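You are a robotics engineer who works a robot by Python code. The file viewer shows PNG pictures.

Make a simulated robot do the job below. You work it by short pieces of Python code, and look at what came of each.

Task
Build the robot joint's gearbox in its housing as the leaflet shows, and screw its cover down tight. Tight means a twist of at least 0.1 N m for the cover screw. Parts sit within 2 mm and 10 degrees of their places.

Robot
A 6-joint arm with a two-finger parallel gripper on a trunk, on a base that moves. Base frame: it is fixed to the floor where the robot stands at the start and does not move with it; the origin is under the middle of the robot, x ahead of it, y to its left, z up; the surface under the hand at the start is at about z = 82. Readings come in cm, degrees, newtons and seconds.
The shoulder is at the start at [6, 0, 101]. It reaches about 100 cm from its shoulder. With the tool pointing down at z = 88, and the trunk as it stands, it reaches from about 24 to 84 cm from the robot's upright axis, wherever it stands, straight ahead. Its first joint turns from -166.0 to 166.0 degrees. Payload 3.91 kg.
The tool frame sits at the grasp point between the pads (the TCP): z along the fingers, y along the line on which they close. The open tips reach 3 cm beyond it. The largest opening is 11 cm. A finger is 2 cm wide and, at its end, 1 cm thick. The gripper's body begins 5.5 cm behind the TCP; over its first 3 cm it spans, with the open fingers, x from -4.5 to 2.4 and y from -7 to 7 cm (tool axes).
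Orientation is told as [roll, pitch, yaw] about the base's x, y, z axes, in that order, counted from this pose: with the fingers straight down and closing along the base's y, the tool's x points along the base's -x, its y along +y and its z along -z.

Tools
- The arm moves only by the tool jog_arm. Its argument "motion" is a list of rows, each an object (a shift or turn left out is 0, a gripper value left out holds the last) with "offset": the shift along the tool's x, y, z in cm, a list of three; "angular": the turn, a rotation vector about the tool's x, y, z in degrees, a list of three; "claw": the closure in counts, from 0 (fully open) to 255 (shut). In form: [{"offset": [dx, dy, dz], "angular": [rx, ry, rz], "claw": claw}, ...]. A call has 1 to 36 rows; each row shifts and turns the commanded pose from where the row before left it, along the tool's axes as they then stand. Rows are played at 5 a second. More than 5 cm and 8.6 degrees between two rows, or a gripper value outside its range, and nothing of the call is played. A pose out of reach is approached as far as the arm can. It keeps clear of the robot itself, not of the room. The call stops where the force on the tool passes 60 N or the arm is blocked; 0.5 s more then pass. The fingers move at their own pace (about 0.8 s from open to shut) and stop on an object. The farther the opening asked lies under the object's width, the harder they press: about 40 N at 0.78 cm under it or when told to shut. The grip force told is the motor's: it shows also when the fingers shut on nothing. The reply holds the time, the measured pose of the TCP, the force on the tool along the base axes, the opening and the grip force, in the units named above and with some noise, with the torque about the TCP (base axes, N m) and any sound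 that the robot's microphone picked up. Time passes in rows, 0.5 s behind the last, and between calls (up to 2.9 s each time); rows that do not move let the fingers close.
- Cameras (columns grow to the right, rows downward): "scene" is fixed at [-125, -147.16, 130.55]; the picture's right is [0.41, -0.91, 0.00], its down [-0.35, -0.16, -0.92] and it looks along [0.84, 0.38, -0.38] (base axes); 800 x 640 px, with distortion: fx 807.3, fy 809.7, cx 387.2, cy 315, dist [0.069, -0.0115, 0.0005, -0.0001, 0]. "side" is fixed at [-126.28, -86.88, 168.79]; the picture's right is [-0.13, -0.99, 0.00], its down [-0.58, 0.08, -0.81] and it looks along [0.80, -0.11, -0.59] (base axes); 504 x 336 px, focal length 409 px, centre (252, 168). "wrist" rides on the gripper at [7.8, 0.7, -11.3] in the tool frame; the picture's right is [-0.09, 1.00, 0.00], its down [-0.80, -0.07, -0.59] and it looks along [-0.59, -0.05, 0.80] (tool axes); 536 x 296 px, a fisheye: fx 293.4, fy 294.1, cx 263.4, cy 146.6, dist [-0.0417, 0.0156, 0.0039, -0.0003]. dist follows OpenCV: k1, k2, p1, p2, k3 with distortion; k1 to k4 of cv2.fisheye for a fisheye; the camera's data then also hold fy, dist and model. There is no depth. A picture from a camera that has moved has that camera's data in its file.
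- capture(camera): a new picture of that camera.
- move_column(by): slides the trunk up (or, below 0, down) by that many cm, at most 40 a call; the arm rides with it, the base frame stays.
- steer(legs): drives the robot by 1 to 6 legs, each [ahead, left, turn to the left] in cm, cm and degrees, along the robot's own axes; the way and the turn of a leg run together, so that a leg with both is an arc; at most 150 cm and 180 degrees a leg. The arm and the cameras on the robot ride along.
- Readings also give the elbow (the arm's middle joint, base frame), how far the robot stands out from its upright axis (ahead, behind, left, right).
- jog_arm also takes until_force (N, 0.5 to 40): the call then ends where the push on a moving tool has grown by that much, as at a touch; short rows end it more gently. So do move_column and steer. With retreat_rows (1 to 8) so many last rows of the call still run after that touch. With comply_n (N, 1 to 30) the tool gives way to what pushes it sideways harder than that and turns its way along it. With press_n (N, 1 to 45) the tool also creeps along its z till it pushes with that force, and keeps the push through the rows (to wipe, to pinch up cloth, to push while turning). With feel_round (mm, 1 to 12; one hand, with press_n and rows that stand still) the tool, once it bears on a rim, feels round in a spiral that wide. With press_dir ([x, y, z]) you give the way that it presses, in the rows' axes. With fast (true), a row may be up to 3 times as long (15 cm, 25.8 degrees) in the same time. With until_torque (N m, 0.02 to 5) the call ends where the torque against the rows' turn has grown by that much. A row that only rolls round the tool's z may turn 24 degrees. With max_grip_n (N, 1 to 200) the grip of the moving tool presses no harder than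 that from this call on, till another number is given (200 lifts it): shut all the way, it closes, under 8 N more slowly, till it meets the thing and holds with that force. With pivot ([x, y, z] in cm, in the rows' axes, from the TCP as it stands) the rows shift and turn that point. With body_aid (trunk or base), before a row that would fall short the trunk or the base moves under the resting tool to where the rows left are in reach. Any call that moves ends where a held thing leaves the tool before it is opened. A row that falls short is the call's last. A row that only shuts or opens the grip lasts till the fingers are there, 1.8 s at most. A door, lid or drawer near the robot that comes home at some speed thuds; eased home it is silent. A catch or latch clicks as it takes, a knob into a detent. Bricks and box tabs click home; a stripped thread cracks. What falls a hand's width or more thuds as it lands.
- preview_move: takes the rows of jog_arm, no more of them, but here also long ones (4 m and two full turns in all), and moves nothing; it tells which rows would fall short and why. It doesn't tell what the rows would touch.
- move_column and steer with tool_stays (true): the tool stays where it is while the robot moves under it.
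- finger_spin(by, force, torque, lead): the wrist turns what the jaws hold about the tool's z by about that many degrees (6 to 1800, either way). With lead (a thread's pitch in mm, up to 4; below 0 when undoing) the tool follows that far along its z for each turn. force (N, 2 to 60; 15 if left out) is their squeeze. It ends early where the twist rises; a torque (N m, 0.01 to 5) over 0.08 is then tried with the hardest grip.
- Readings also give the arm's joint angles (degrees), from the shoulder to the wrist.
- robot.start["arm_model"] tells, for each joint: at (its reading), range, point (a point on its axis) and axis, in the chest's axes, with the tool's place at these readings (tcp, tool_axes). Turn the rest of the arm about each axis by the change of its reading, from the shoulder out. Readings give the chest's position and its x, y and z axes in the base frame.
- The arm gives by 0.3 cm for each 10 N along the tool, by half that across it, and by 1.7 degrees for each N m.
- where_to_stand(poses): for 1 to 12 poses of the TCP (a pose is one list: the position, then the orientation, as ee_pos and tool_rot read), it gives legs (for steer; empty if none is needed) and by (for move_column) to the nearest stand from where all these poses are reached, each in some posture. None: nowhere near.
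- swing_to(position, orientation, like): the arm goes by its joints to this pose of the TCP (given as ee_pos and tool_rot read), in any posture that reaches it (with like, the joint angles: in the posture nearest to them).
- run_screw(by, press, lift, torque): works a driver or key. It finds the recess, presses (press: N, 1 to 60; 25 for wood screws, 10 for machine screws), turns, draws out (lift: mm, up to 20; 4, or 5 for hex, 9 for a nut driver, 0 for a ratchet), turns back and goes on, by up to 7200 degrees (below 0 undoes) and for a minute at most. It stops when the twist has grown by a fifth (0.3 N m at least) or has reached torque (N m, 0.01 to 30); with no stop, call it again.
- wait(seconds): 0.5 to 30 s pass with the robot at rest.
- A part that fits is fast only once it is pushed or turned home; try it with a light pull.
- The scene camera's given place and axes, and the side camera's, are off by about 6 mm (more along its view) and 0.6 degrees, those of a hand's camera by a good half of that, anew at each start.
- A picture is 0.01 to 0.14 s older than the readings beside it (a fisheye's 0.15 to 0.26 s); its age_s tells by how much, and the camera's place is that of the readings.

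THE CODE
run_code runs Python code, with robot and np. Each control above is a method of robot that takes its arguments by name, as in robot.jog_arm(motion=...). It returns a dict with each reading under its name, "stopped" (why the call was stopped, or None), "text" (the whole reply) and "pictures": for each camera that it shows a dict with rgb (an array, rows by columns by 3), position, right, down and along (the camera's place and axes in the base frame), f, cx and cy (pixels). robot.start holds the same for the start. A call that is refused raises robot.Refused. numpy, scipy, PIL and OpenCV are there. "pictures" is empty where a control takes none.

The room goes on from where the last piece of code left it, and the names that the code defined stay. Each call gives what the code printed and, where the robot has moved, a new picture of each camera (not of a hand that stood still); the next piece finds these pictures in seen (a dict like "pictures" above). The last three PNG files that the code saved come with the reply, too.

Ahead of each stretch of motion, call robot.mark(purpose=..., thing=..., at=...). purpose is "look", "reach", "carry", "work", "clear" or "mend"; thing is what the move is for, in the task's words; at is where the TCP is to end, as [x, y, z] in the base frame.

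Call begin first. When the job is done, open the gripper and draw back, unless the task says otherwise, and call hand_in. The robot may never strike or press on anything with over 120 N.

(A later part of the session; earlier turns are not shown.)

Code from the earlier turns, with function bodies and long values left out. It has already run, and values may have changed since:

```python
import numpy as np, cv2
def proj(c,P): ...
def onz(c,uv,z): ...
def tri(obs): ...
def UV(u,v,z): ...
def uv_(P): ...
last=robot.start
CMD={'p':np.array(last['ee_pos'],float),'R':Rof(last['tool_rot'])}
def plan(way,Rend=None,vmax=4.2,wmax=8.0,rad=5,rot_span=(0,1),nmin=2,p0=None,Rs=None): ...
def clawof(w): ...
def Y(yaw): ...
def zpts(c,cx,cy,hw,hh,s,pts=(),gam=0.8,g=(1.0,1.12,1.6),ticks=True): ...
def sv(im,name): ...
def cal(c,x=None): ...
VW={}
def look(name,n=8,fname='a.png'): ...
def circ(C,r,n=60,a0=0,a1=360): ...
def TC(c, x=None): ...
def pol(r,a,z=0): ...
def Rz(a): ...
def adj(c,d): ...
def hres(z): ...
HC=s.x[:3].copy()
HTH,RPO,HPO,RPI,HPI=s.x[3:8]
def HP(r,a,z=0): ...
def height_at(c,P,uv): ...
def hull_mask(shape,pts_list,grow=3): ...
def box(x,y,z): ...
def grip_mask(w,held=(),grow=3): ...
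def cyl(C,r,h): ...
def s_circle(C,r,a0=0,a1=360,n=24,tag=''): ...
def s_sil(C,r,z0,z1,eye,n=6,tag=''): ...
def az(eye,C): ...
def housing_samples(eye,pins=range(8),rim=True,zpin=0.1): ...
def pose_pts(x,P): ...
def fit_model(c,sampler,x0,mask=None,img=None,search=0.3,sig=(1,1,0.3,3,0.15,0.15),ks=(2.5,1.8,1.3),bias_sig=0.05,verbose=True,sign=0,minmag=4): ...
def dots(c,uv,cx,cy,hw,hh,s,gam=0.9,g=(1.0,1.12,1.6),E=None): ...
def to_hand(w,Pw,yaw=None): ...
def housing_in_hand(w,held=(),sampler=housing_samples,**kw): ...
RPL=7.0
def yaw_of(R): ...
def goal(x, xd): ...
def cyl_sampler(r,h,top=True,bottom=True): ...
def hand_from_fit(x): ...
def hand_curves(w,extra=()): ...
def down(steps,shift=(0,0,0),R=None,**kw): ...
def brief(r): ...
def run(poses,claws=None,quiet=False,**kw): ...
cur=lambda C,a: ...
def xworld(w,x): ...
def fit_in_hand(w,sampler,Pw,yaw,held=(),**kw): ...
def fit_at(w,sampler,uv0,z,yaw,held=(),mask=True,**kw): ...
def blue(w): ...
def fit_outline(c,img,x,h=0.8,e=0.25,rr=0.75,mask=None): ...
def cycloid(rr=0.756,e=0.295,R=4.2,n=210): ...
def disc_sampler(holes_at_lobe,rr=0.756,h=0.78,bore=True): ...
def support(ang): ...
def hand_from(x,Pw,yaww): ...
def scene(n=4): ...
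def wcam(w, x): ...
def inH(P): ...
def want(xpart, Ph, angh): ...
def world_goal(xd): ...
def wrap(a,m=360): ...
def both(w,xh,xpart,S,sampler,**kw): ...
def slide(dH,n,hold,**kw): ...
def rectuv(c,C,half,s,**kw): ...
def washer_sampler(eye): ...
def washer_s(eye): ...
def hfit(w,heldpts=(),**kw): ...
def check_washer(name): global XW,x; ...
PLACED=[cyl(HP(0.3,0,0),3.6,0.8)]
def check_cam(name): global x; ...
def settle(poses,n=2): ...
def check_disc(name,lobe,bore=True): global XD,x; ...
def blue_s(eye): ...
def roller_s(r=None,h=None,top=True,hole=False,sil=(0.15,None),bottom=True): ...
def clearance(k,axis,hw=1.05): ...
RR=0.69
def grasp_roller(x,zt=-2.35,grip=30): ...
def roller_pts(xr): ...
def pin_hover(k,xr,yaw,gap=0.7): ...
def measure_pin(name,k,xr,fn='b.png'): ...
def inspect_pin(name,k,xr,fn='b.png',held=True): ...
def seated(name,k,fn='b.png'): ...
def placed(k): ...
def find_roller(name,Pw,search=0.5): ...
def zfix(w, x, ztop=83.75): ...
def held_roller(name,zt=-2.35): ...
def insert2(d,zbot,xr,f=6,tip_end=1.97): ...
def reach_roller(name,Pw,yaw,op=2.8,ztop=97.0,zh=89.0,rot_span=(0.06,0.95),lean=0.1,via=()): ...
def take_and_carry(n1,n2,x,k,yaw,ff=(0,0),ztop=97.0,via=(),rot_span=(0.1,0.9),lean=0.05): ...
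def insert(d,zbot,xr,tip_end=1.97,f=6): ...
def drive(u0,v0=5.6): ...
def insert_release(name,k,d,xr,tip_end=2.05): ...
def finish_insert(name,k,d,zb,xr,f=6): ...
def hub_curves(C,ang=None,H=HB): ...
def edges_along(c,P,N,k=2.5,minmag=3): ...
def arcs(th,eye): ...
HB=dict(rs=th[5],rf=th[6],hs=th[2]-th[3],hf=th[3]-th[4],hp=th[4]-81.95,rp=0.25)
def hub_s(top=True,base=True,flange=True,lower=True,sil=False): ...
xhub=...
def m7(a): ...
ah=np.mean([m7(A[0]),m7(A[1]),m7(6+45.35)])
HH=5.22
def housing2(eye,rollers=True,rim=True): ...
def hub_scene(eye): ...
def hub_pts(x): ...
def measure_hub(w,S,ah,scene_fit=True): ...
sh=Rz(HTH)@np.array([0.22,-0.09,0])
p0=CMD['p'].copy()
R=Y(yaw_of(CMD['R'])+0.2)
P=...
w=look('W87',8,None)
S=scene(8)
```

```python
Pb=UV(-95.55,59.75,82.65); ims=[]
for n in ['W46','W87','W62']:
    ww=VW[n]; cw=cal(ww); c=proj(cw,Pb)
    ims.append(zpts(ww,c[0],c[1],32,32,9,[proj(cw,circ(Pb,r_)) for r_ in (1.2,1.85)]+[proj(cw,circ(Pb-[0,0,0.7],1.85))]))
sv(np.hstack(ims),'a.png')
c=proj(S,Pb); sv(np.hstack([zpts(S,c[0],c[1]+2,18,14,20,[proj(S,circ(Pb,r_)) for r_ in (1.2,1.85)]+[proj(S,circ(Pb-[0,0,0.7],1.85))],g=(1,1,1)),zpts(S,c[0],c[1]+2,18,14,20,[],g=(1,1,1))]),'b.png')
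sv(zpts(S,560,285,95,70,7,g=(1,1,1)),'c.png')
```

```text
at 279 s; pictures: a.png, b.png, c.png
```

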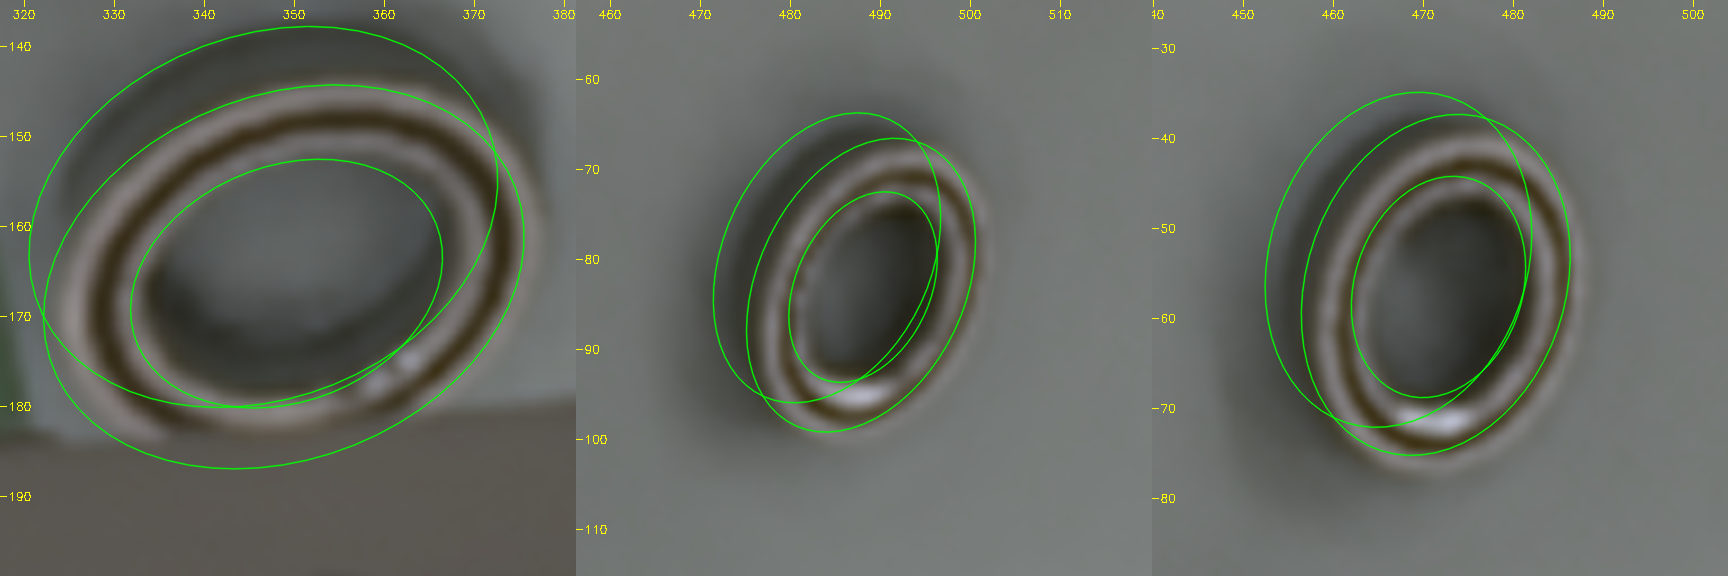

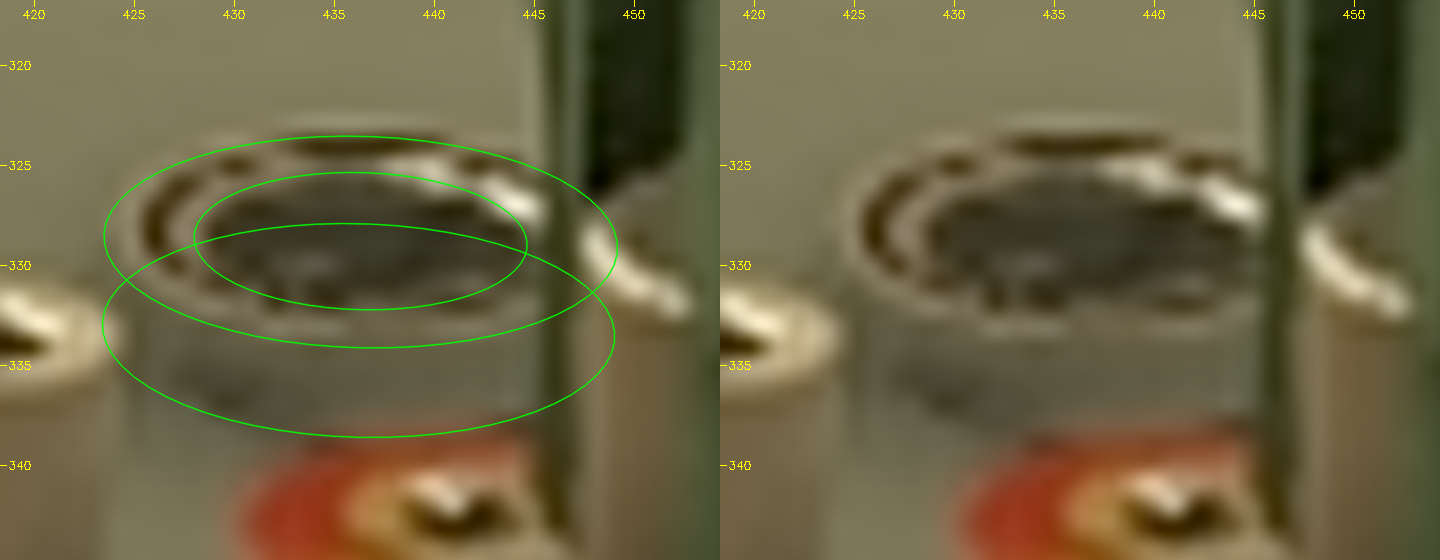

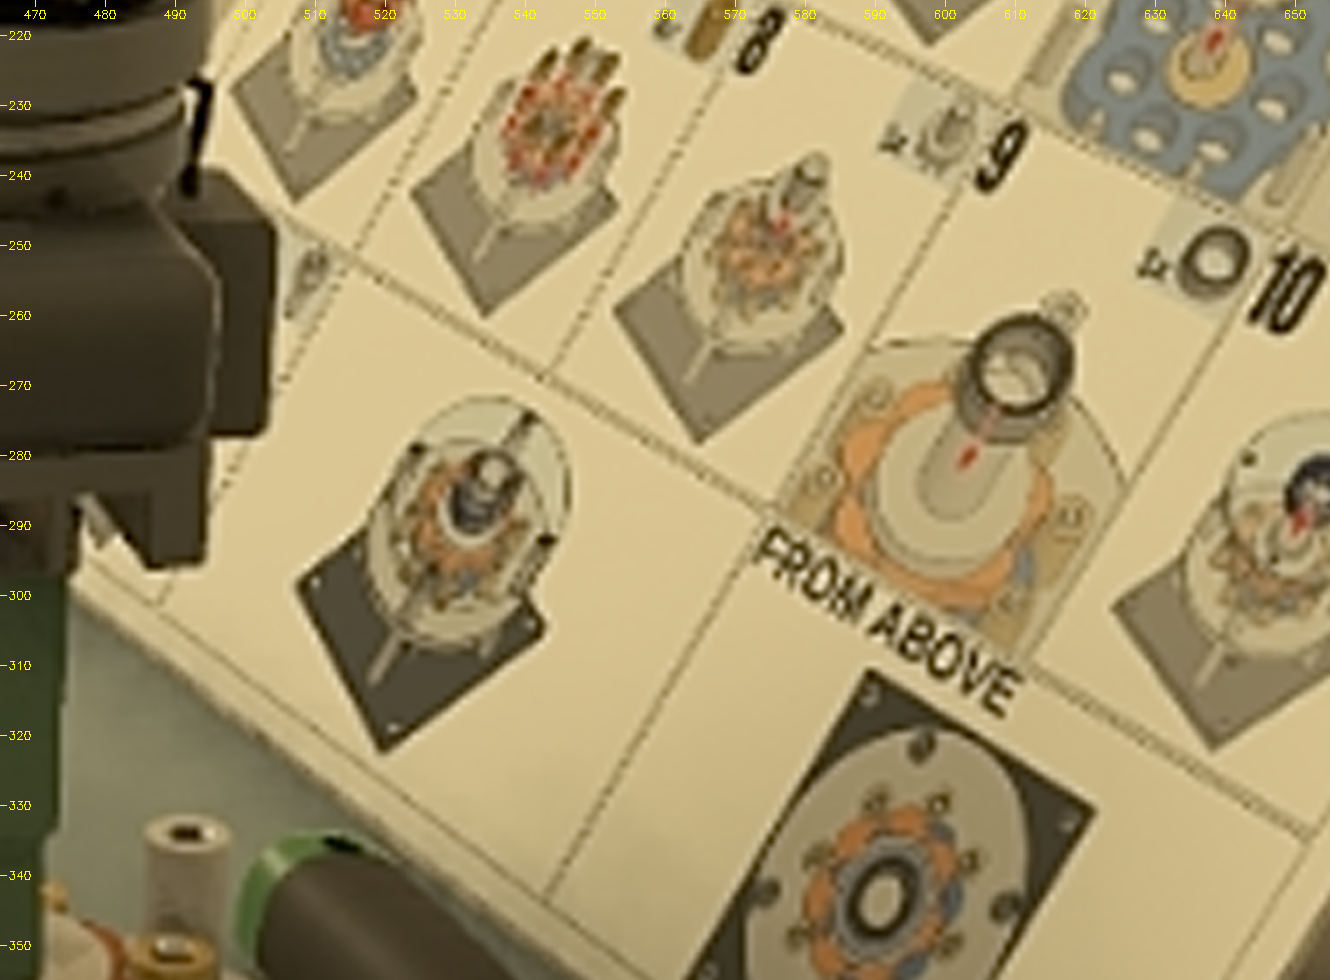

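```python
Pb=UV(-95.45,59.8,82.65)
robot.mark(purpose='clear',thing='output hub',at=[float(CMD['p'][0]),float(CMD['p'][1]),98.0])
run([(CMD['p'],CMD['R'])]*2,[clawof(3.6)]*2,quiet=True)
robot.mark(purpose='reach',thing='bearing',at=[float(Pb[0]),float(Pb[1]),85.1])
p0=CMD['p']
P=settle(plan([np.r_[p0[:2],99.5],np.r_[Pb[:2]*0.85+p0[:2]*0.15,97.5],np.r_[Pb[:2],88.3]],Y(-56.5),rad=2.5))
for q in P[:5]: print(uv_(q[0]))
run(P,[clawof(5.2)]*len(P))
w=look('W88',8,None)
def brg_s(eye,rr=(1.22,1.41,1.61,1.8)):
    a=az(eye,(0,0))
    return s_circle([0,0,0],rr[0],n=36,tag='in')+s_circle([0,0,0],rr[1],n=36,tag='s1')+s_circle([0,0,0],rr[2],n=40,tag='s2')+s_circle([0,0,0],rr[3],a-80,a+80,n=24,tag='out')
x,uv,E=fit_in_hand(w,brg_s,Pb,0,search=0.5,sig=(1,1,0.05,1,.1,.1),ks=(1.5,1.2,1.0))
c=proj(TC(w),x[:3]); sv(dots(w,uv,c[0],c[1],55,40,11,E=E),'b.png')
```

```text
{'mean force': [-0.19, -0.22, 0.17], "joints allow a turn about the tool's z of": [200.0, -140.0]}
[-117.34   52.45   94.22]
[-117.34   52.45   96.1 ]
[-116.54   52.71   98.97]
[-113.03   53.89   99.04]
[-109.48   55.09   98.65]
stop: None | t 283.1 pos [-25.2, -109.67, 88.37] uv [-95.37  59.73  88.37] rot [-0.1, 0.0, -56.5] F [0.1, 0.0, -0.7] T [0.02, -0.03, -0.03] w 5.18 g 0.0
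    {'mean force': [0.17, 0.0, -0.31], "joints allow a turn about the tool's z of": [180.0, -160.0]}
   err vs cmd [0.01 0.11 0.07] rot [-0.1  0.   0. ]
W88 pic tool [-95.52  59.75  88.4 ] [  0.03   0.   -56.58] vs reading [-0.09 -0.12  0.03]
fit [ 0.083 -0.064 -5.746 56.576 -0.015  0.   ] sd [0.023 0.004 0.05  1.   ] {'in': 0.013, 'out': 0.004, 's1': -0.006, 's2': 0.023} n 135 / 136 med 0.13
   -> world [-95.59  59.82  82.65] 360.0
at 283 s; pictures: scene, wrist, side, b.png
```

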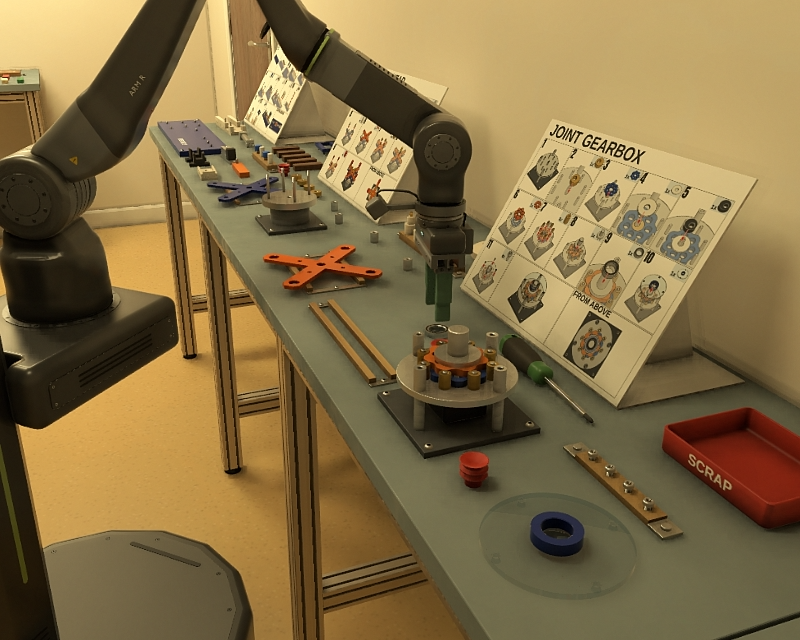

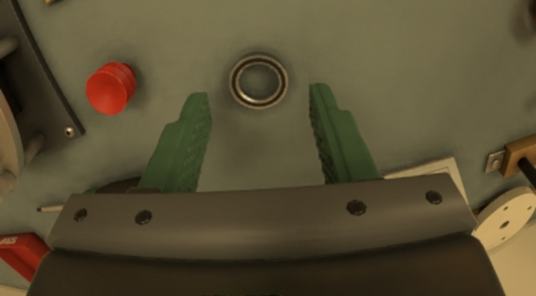

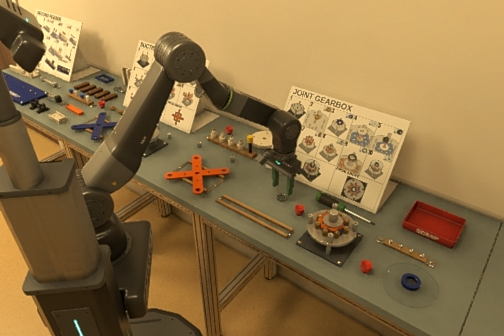

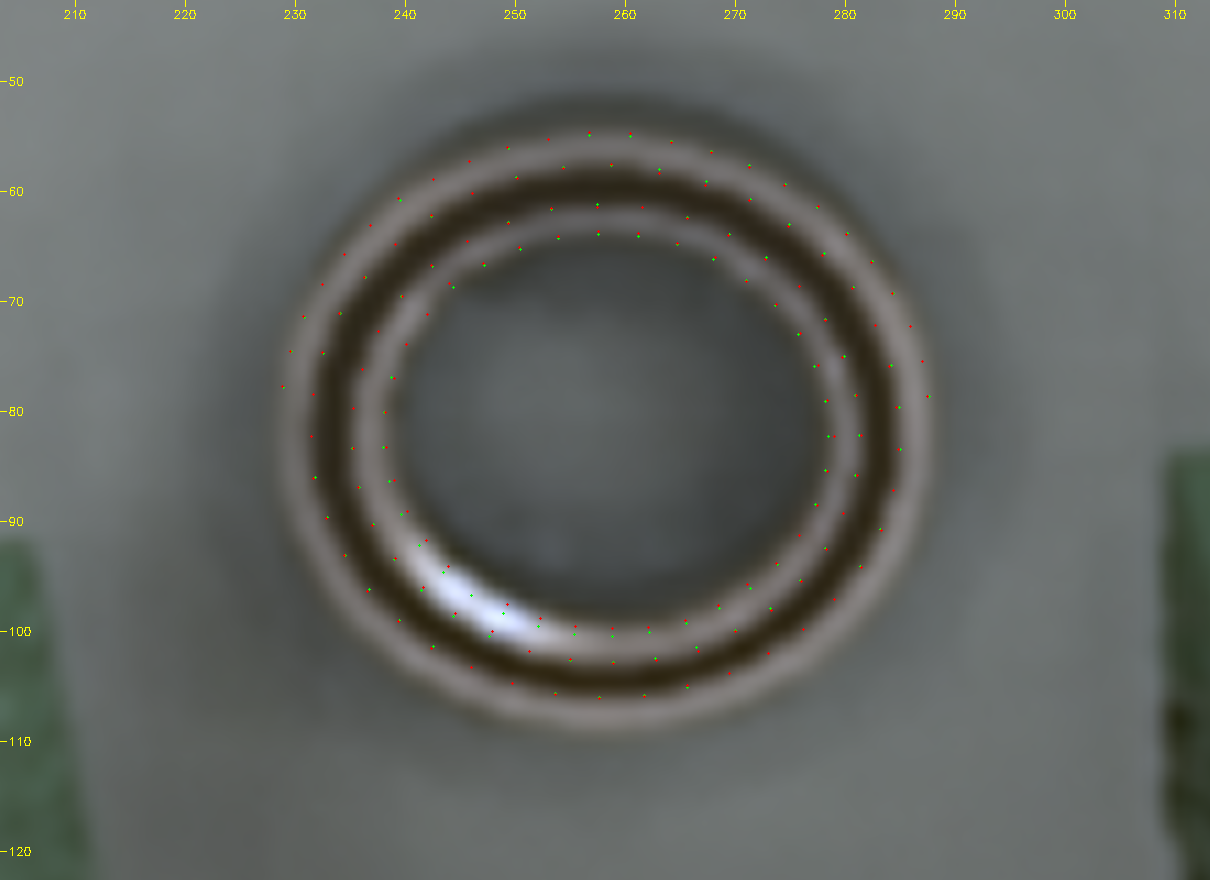

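```python
x=zfix(w,x,82.65); print(x)
grasp_roller(x,zt=-2.49,grip=35)
w=look('W89',6,None)
xb,uv,E=fit_model(TC(w),brg_s,np.array([0,0,-2.49,0]),grip_mask(w,grow=1),search=0.2,sig=(1,1,0.05,1,.5,.5),ks=(1.5,1.2,1.0),bias_sig=0.02)
assert 3.3<last['width']<3.7 and abs(xb[0])<0.3
p=HC+[0,0,5.36+0.6+0.7]-Rz(-56.5)@xb[:3]+Rz(HTH)@np.array([-0.1,0.05,0]); p0=CMD['p']
robot.mark(purpose='carry',thing='bearing',at=[float(p[0]),float(p[1]),float(p[2]-3.5)])
P=settle(plan([np.r_[p0[:2]*0.9+p[:2]*0.1,99.0],np.r_[p[:2],99.3],p],rad=4))
run(P)
def shaft_s(eye):
    a=az(eye,(0,0))
    return s_circle([0,0,2.42],2.7,a-140,a+140,60,'fl')+s_circle([0,0,2.42],1.19,a-70,a+70,14,'base')
def measure_brg(name):
    w=look(name,8,None); S=scene(8)
    x2,uv,E=fit_model(TC(w),brg_s,np.r_[xb[:3],0],grip_mask(w,grow=1),search=0.08,sig=(1,1,0.05,1,.5,.5),ks=(1.5,1.2,1.0),bias_sig=0.02)
    held=[cyl(x2[:3]-[0,0,0.7],1.85,0.7)]
    PLACED[:]=[cyl(HC+[0,0,1.85],2.72,0.6),cyl(HC+[0,0,2.4],1.22,3.0)]
    xh,uvh=hfit(w,held,sampler=housing2); p,Hw=hand_from_fit(xh); cw=wcam(w,xh); Pw=p+Hw@x2[:3]
    xs,uvs,Es=fit_model(TC(w),shaft_s,xh,grip_mask(w,held),search=0.08,sig=(1,1,0.01,1,.01,.01),bias_sig=0.02,verbose=False); Ph=inH(p+Hw@xs[:3])
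    print('   bearing top',inH(Pw),'hub axis',Ph,'tilt',xh[4:].round(2),x2[4:].round(2))
    c=proj(TC(w),[0,0,-4]); sv(dots(w,np.vstack([uv,uvh,uvs]),c[0],c[1],120,80,5.5),'a.png')
    c=proj(S,Pw); sv(zpts(S,c[0],c[1]+8,32,26,16,[proj(S,circ(Pw,1.8)),proj(S,circ(Pw-[0,0,0.7],1.8)),proj(S,circ(HC+Rz(HTH)@np.r_[Ph[:2],5.36],1.19))],g=(1,1,1)),'b.png')
    return w,S,x2,xh,inH(Pw)-np.r_[Ph[:2],0]
w,S,x2,xh,d=measure_brg('W90')
```

```text
[ 0.065 -0.061 -5.706  0.   ]
stop: None | t 285.5 pos [-25.17, -109.83, 85.14] uv [-95.46  59.86  85.14] rot [-0.1, -0.1, -56.5] F [0.1, -0.1, 2.2] T [0.0, -0.02, 0.02] w 3.45 g 31.4
    {'mean force': [0.26, -0.37, 1.98], "joints allow a turn about the tool's z of": [180.0, -160.0]}
   err vs cmd [0.05 0.04 0.06] rot [-0.1 -0.1  0. ]
W89 pic tool [-95.33  59.77  85.03] [ -0.04  -0.1  -56.66] vs reading [ 0.03  0.16 -0.11]
fit [ 0.07  -0.002 -2.473 -0.004  0.074  0.067] sd [0.031 0.005 0.056 1.   ] {'in': 0.043, 'out': 0.012, 's1': -0.006, 's2': 0.038} n 122 / 129 med 0.12
stop: None | t 288.4 pos [-45.9, -119.89, 96.95] uv [-117.23   52.32   96.95] rot [-0.1, -0.1, -56.5] F [-0.7, 0.2, -0.8] T [0.01, 0.06, 0.0] w 3.45 g 31.2
    {'mean force': [0.11, 0.0, 0.0], "joints allow a turn about the tool's z of": [200.0, -140.0]}
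   err vs cmd [-0.05  0.05  0.13] rot [-0.1 -0.1  0. ]
W90 pic tool [-117.4    52.44   96.92] [  0.12  -0.2  -56.59] vs reading [-0.04 -0.2  -0.03]
fit [ 0.072 -0.002 -2.462 -0.007  0.049 -0.104] sd [0.029 0.005 0.052 1.   ] {'in': 0.025, 'out': 0.004, 's1': -0.009, 's2': 0.037} n 110 / 129 med 0.14
   housing in hand [  0.058   0.027  -9.135 -77.924  -0.093   0.159] n 166 / 178 vs reading [ 0.13 -0.01  0.09  0.04]
   bearing top [ 0.038 -0.013  6.673] hub axis [ 0.016 -0.006  0.   ] tilt [-0.09  0.16] [ 0.05 -0.1 ]
at 288 s; pictures: scene, wrist, side, a.png, b.png
```

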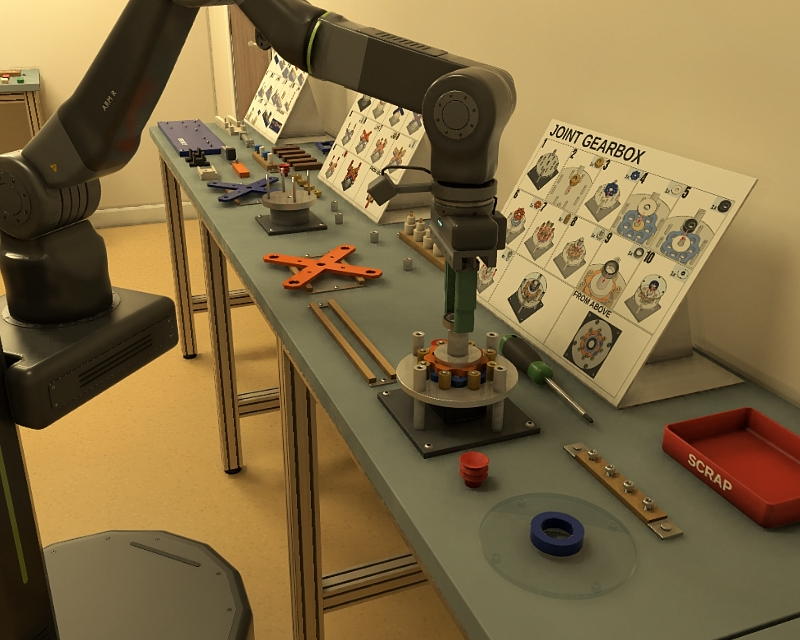

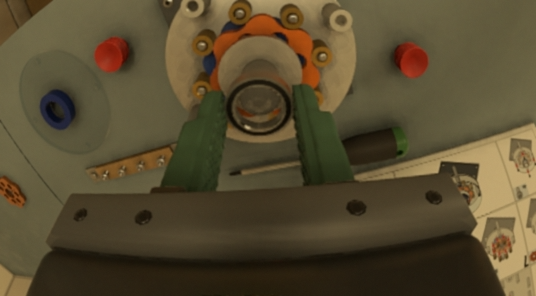

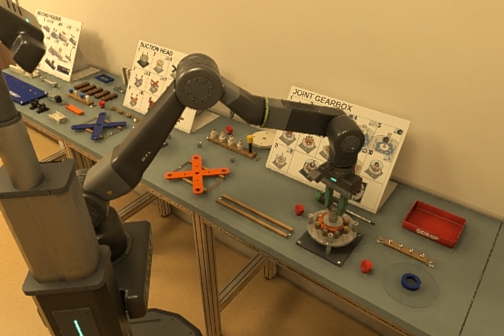

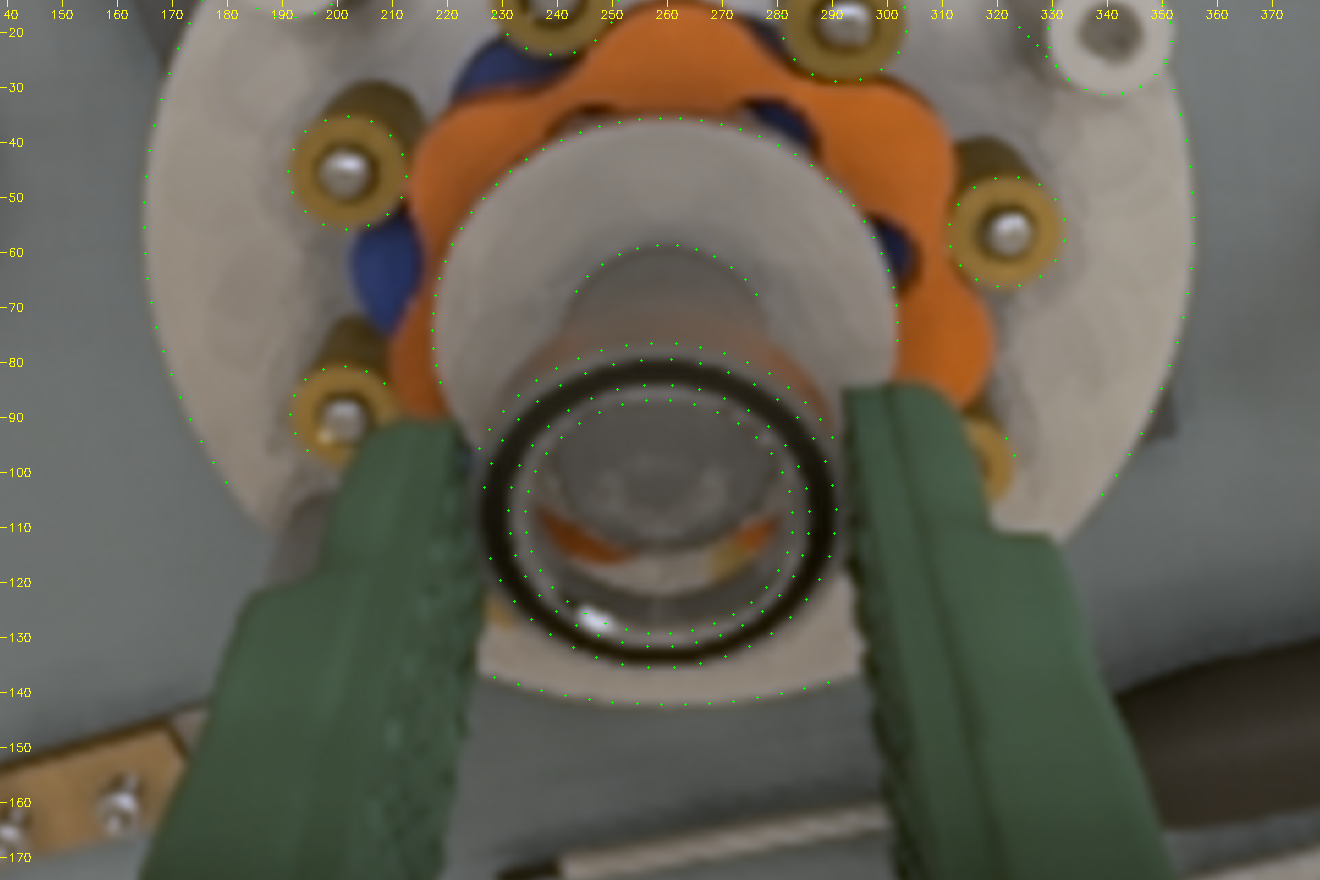

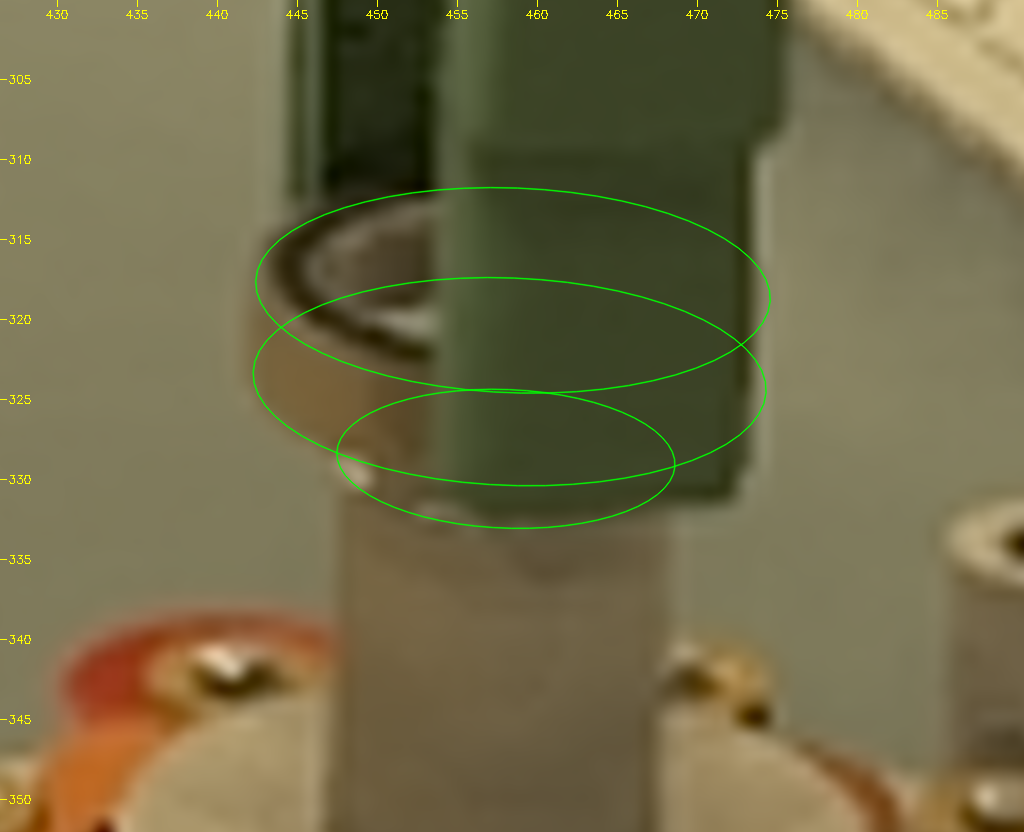

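```python
sh=Rz(HTH)@np.array([-0.015,0.055,0])
z0=CMD['p'][2]
r=down([0.25,0.25,0.15,0.15,0.2,0.3,0.45,0.5,0.5,0.45,0.3,0.2,0.2],sh,until_force=6); print('went',z0-r['ee_pos'][2])
w,S,x2,xh,d=measure_brg('W91')
```

```text
stop: stopped in row 13: the force on the tool changed by as much as was asked; the commanded pose now lies on the row's line, as far along as the tool got | t 291.9 pos [-45.83, -119.94, 93.25] uv [-117.22   52.4    93.25] rot [-0.1, -0.1, -56.5] F [-0.4, 0.1, -1.3] T [-0.01, 0.06, -0.01] w 3.45 g 30.8
    {"joints allow a turn about the tool's z of": [200.0, -140.0], 'stopped in row 13': "the force on the tool changed by as much as was asked; the commanded pose now lies on the row's line, as far along as the tool got"}
went 3.5749556657998482
W91 pic tool [-117.21   52.47   93.25] [  0.1   -0.04 -56.54] vs reading [ 0.05 -0.04  0.  ]
fit [ 0.08  -0.009 -2.465 -0.003 -0.086 -0.112] sd [0.029 0.006 0.05  1.   ] {'in': 0.05, 'out': 0.004, 's1': -0.01, 's2': 0.046} n 64 / 129 med 0.08
   housing in hand [ -0.013  -0.075  -5.564 -77.994  -0.03    0.112] n 180 / 195 vs reading [ 0.02  0.08 -0.    0.02]
   bearing top [-0.045  0.099  3.099] hub axis [-0.049 -0.001  0.   ] tilt [-0.03  0.11] [-0.09 -0.11]
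at 292 s; pictures: scene, wrist, side, a.png, b.png
```

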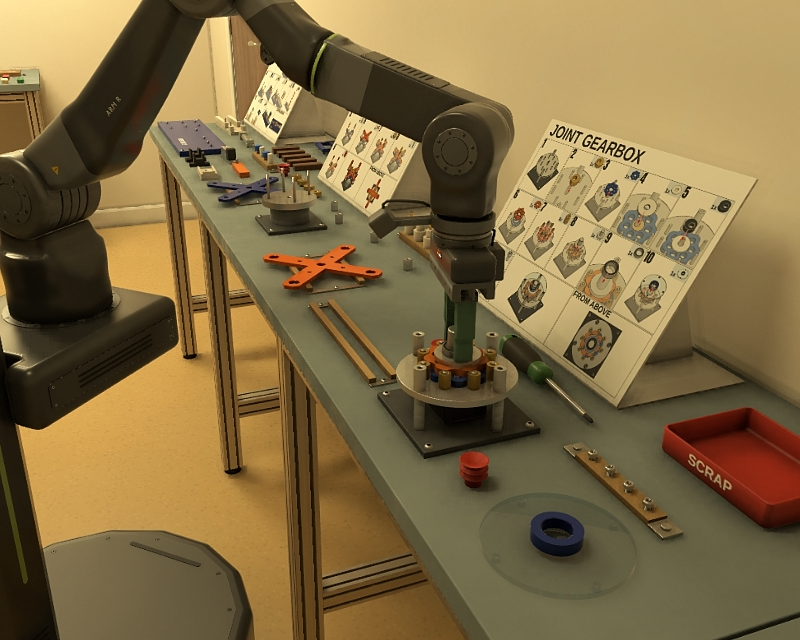

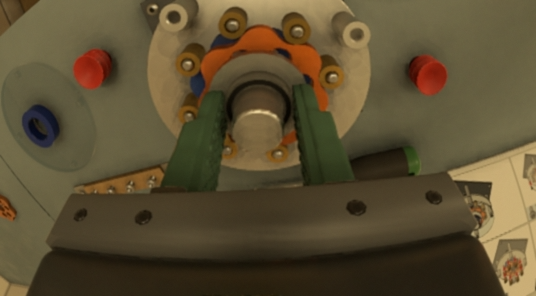

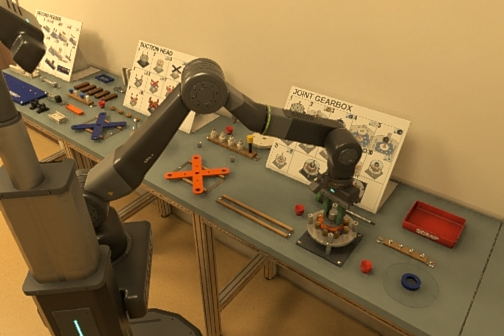

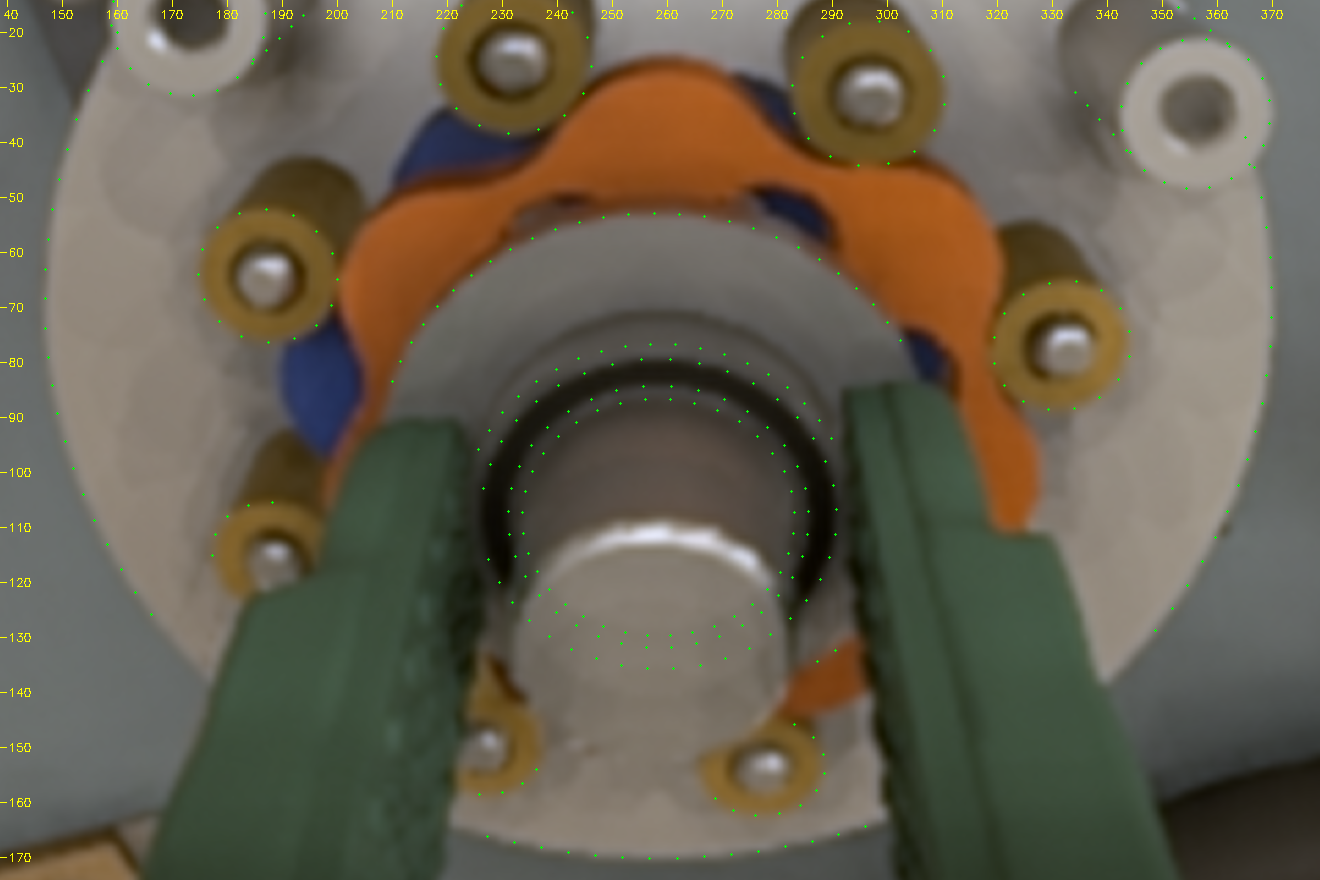

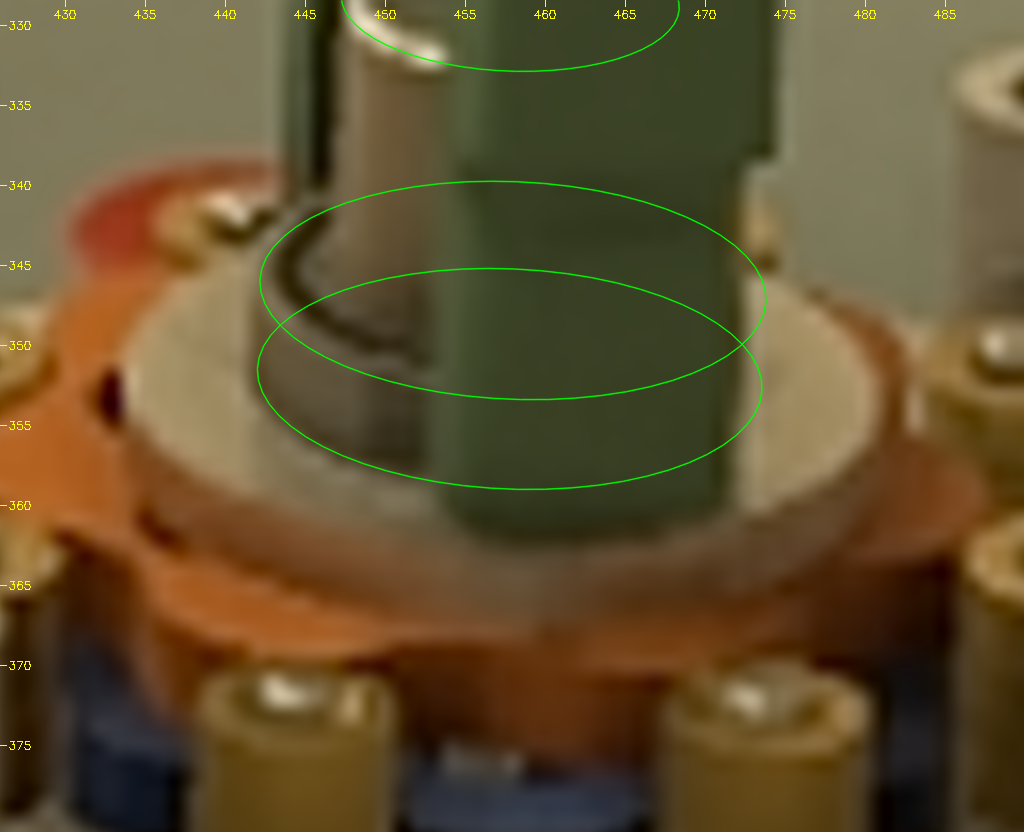

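```python
S=scene(24)
def enh(c,cx,cy,hw,hh,s,lo,hi,pts=(),gray=False):
    q=dict(c); f=c['f32'].copy(); sub=f[max(0,int(cy-hh)):int(cy+hh),max(0,int(cx-hw)):int(cx+hw)].reshape(-1,3); m=np.median(sub,0)
    q['f32']=np.clip((f/m-lo)/(hi-lo),0,1)*255
    return zpts(q,cx,cy,hw,hh,s,pts,gam=1.0,g=(1,1,1))
sv(enh(S,558,545,90,62,8,0.75,1.25),'a.png')
sv(zpts(S,622,490,65,55,10,g=(1,1,1)),'b.png')
w=VW['W65']; sv(enh(w,103,147,70,62,8,0.75,1.25),'c.png')
```

```text
at 292 s; pictures: a.png, b.png, c.png
```

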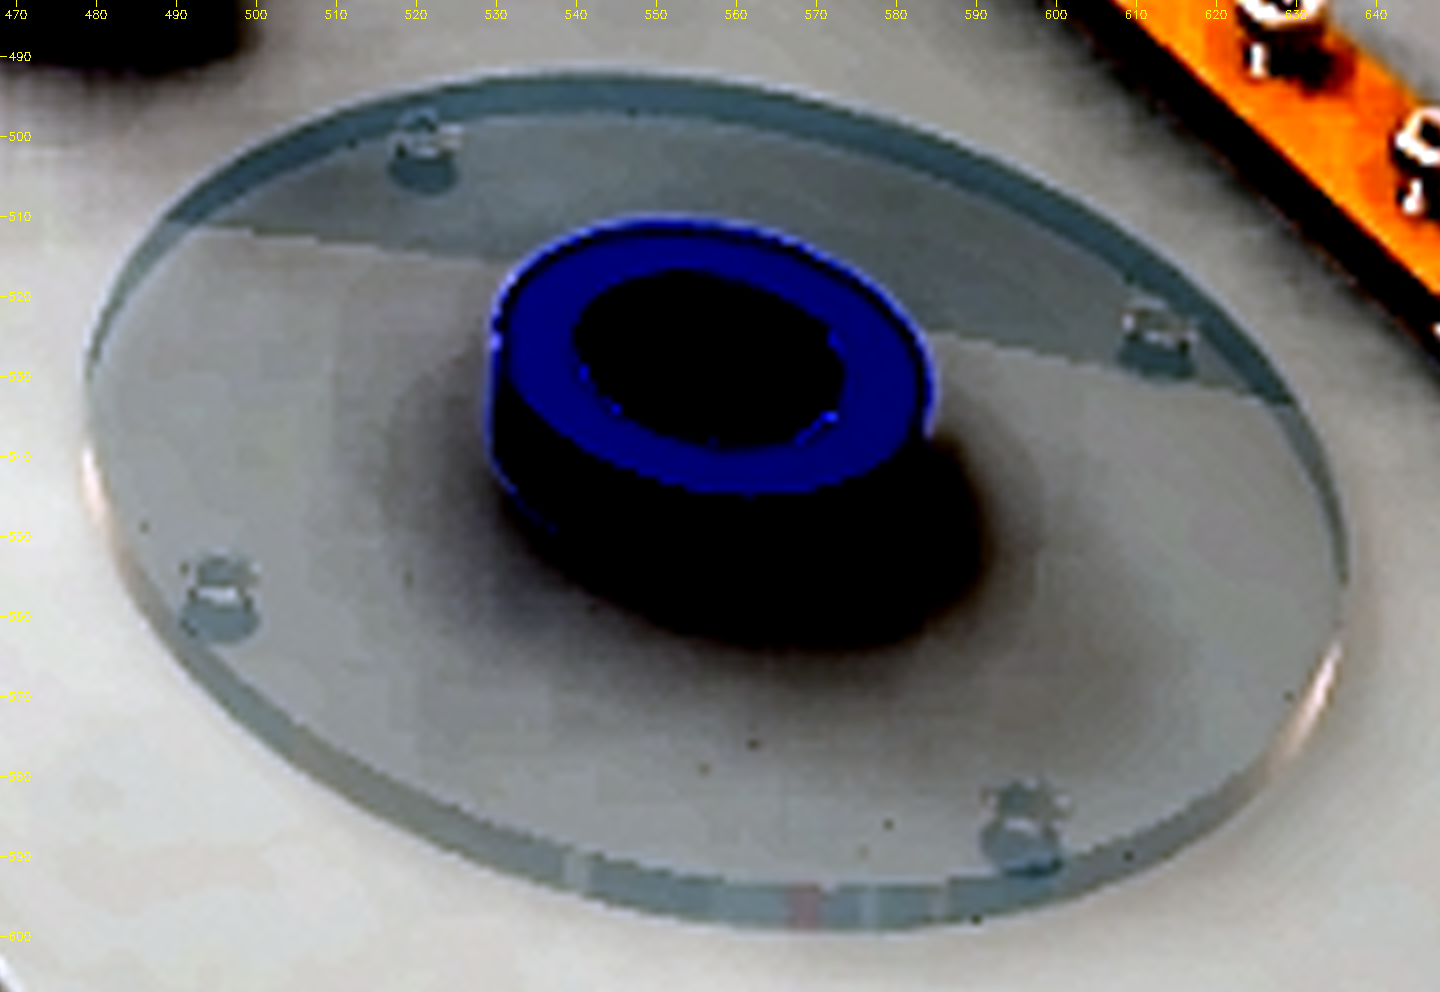

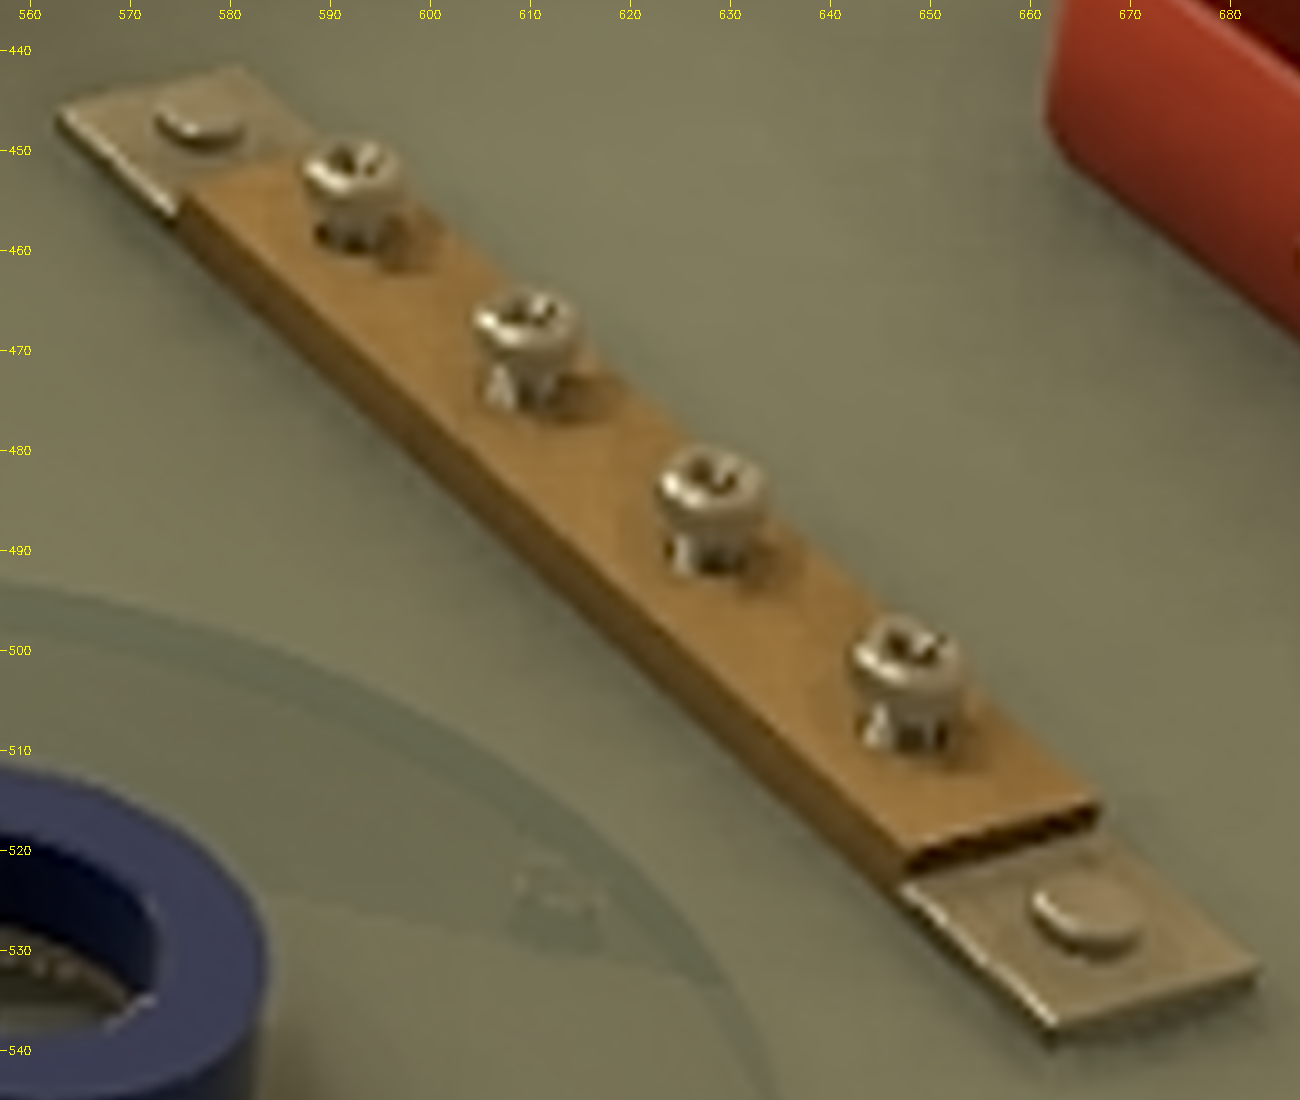

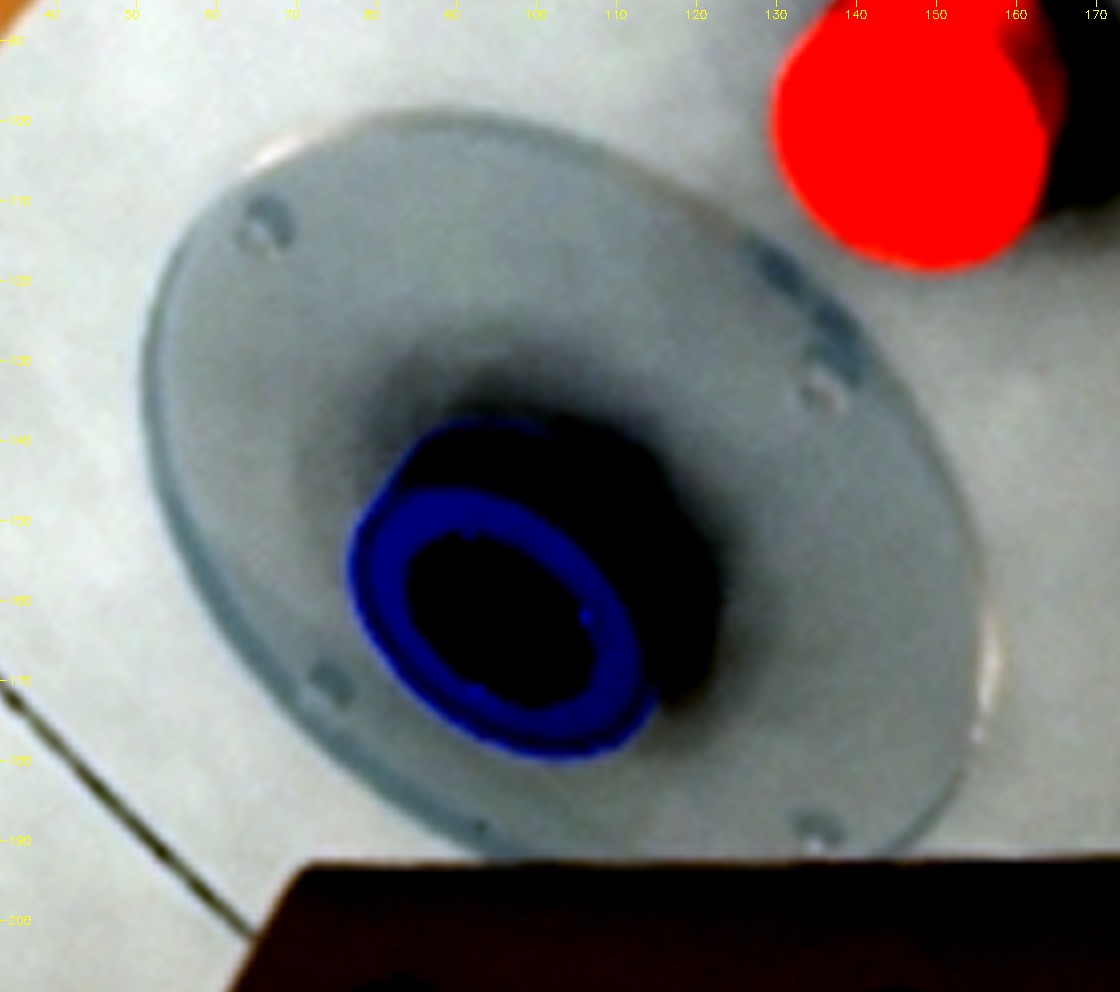

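```python
B=[onz(S,p,81.95) for p in [(520.8,504.8),(612.4,528),(595.6,589),(495.5,560.3)]]
Cc=np.mean(B,0); print('centre',uv_(Cc))
for b in B: q=b-Cc; print(np.hypot(*q[:2]).round(2),np.degrees(np.arctan2(q[1],q[0])).round(2),(np.degrees(np.arctan2(q[1],q[0]))%90).round(2))
CV=dict(t=0.5,hb=1.3,rb=2.4,ri=1.5,R=7.0,rh=0.35)
ac=np.mean([np.degrees(np.arctan2((b-Cc)[1],(b-Cc)[0]))%90 for b in B])
def cover_curves(C,a,H=None):   # C: centre of the underside
    H=H or CV; L=[circ(C,H['R'],90),circ(C+[0,0,H['t']],H['R'],90),circ(C+[0,0,H['t']],H['rb']),circ(C+[0,0,H['t']+H['hb']],H['rb']),circ(C+[0,0,H['t']+H['hb']],H['ri'])]
    for j in range(4):
        for z in (0,H['t']): L.append(circ(C+pol(6.2,a+90*j,z),H['rh'],20))
    return L
sv(enh(S,558,545,90,62,8,0.75,1.25,[proj(S,c) for c in cover_curves(Cc,ac)]),'a.png')
sv(zpts(S,557,535,36,28,16,[proj(S,c) for c in cover_curves(Cc,ac)],gam=0.6,g=(1,1,1)),'b.png')
print('posts at',(HTH+22.5)%90)
```

```text
centre [-141.55   51.06   81.95]
6.18 45.65 45.65
6.21 -44.27 45.73
6.18 -134.48 45.52
6.19 135.65 45.65
posts at 67.94573705170197
at 292 s; pictures: a.png, b.png
```

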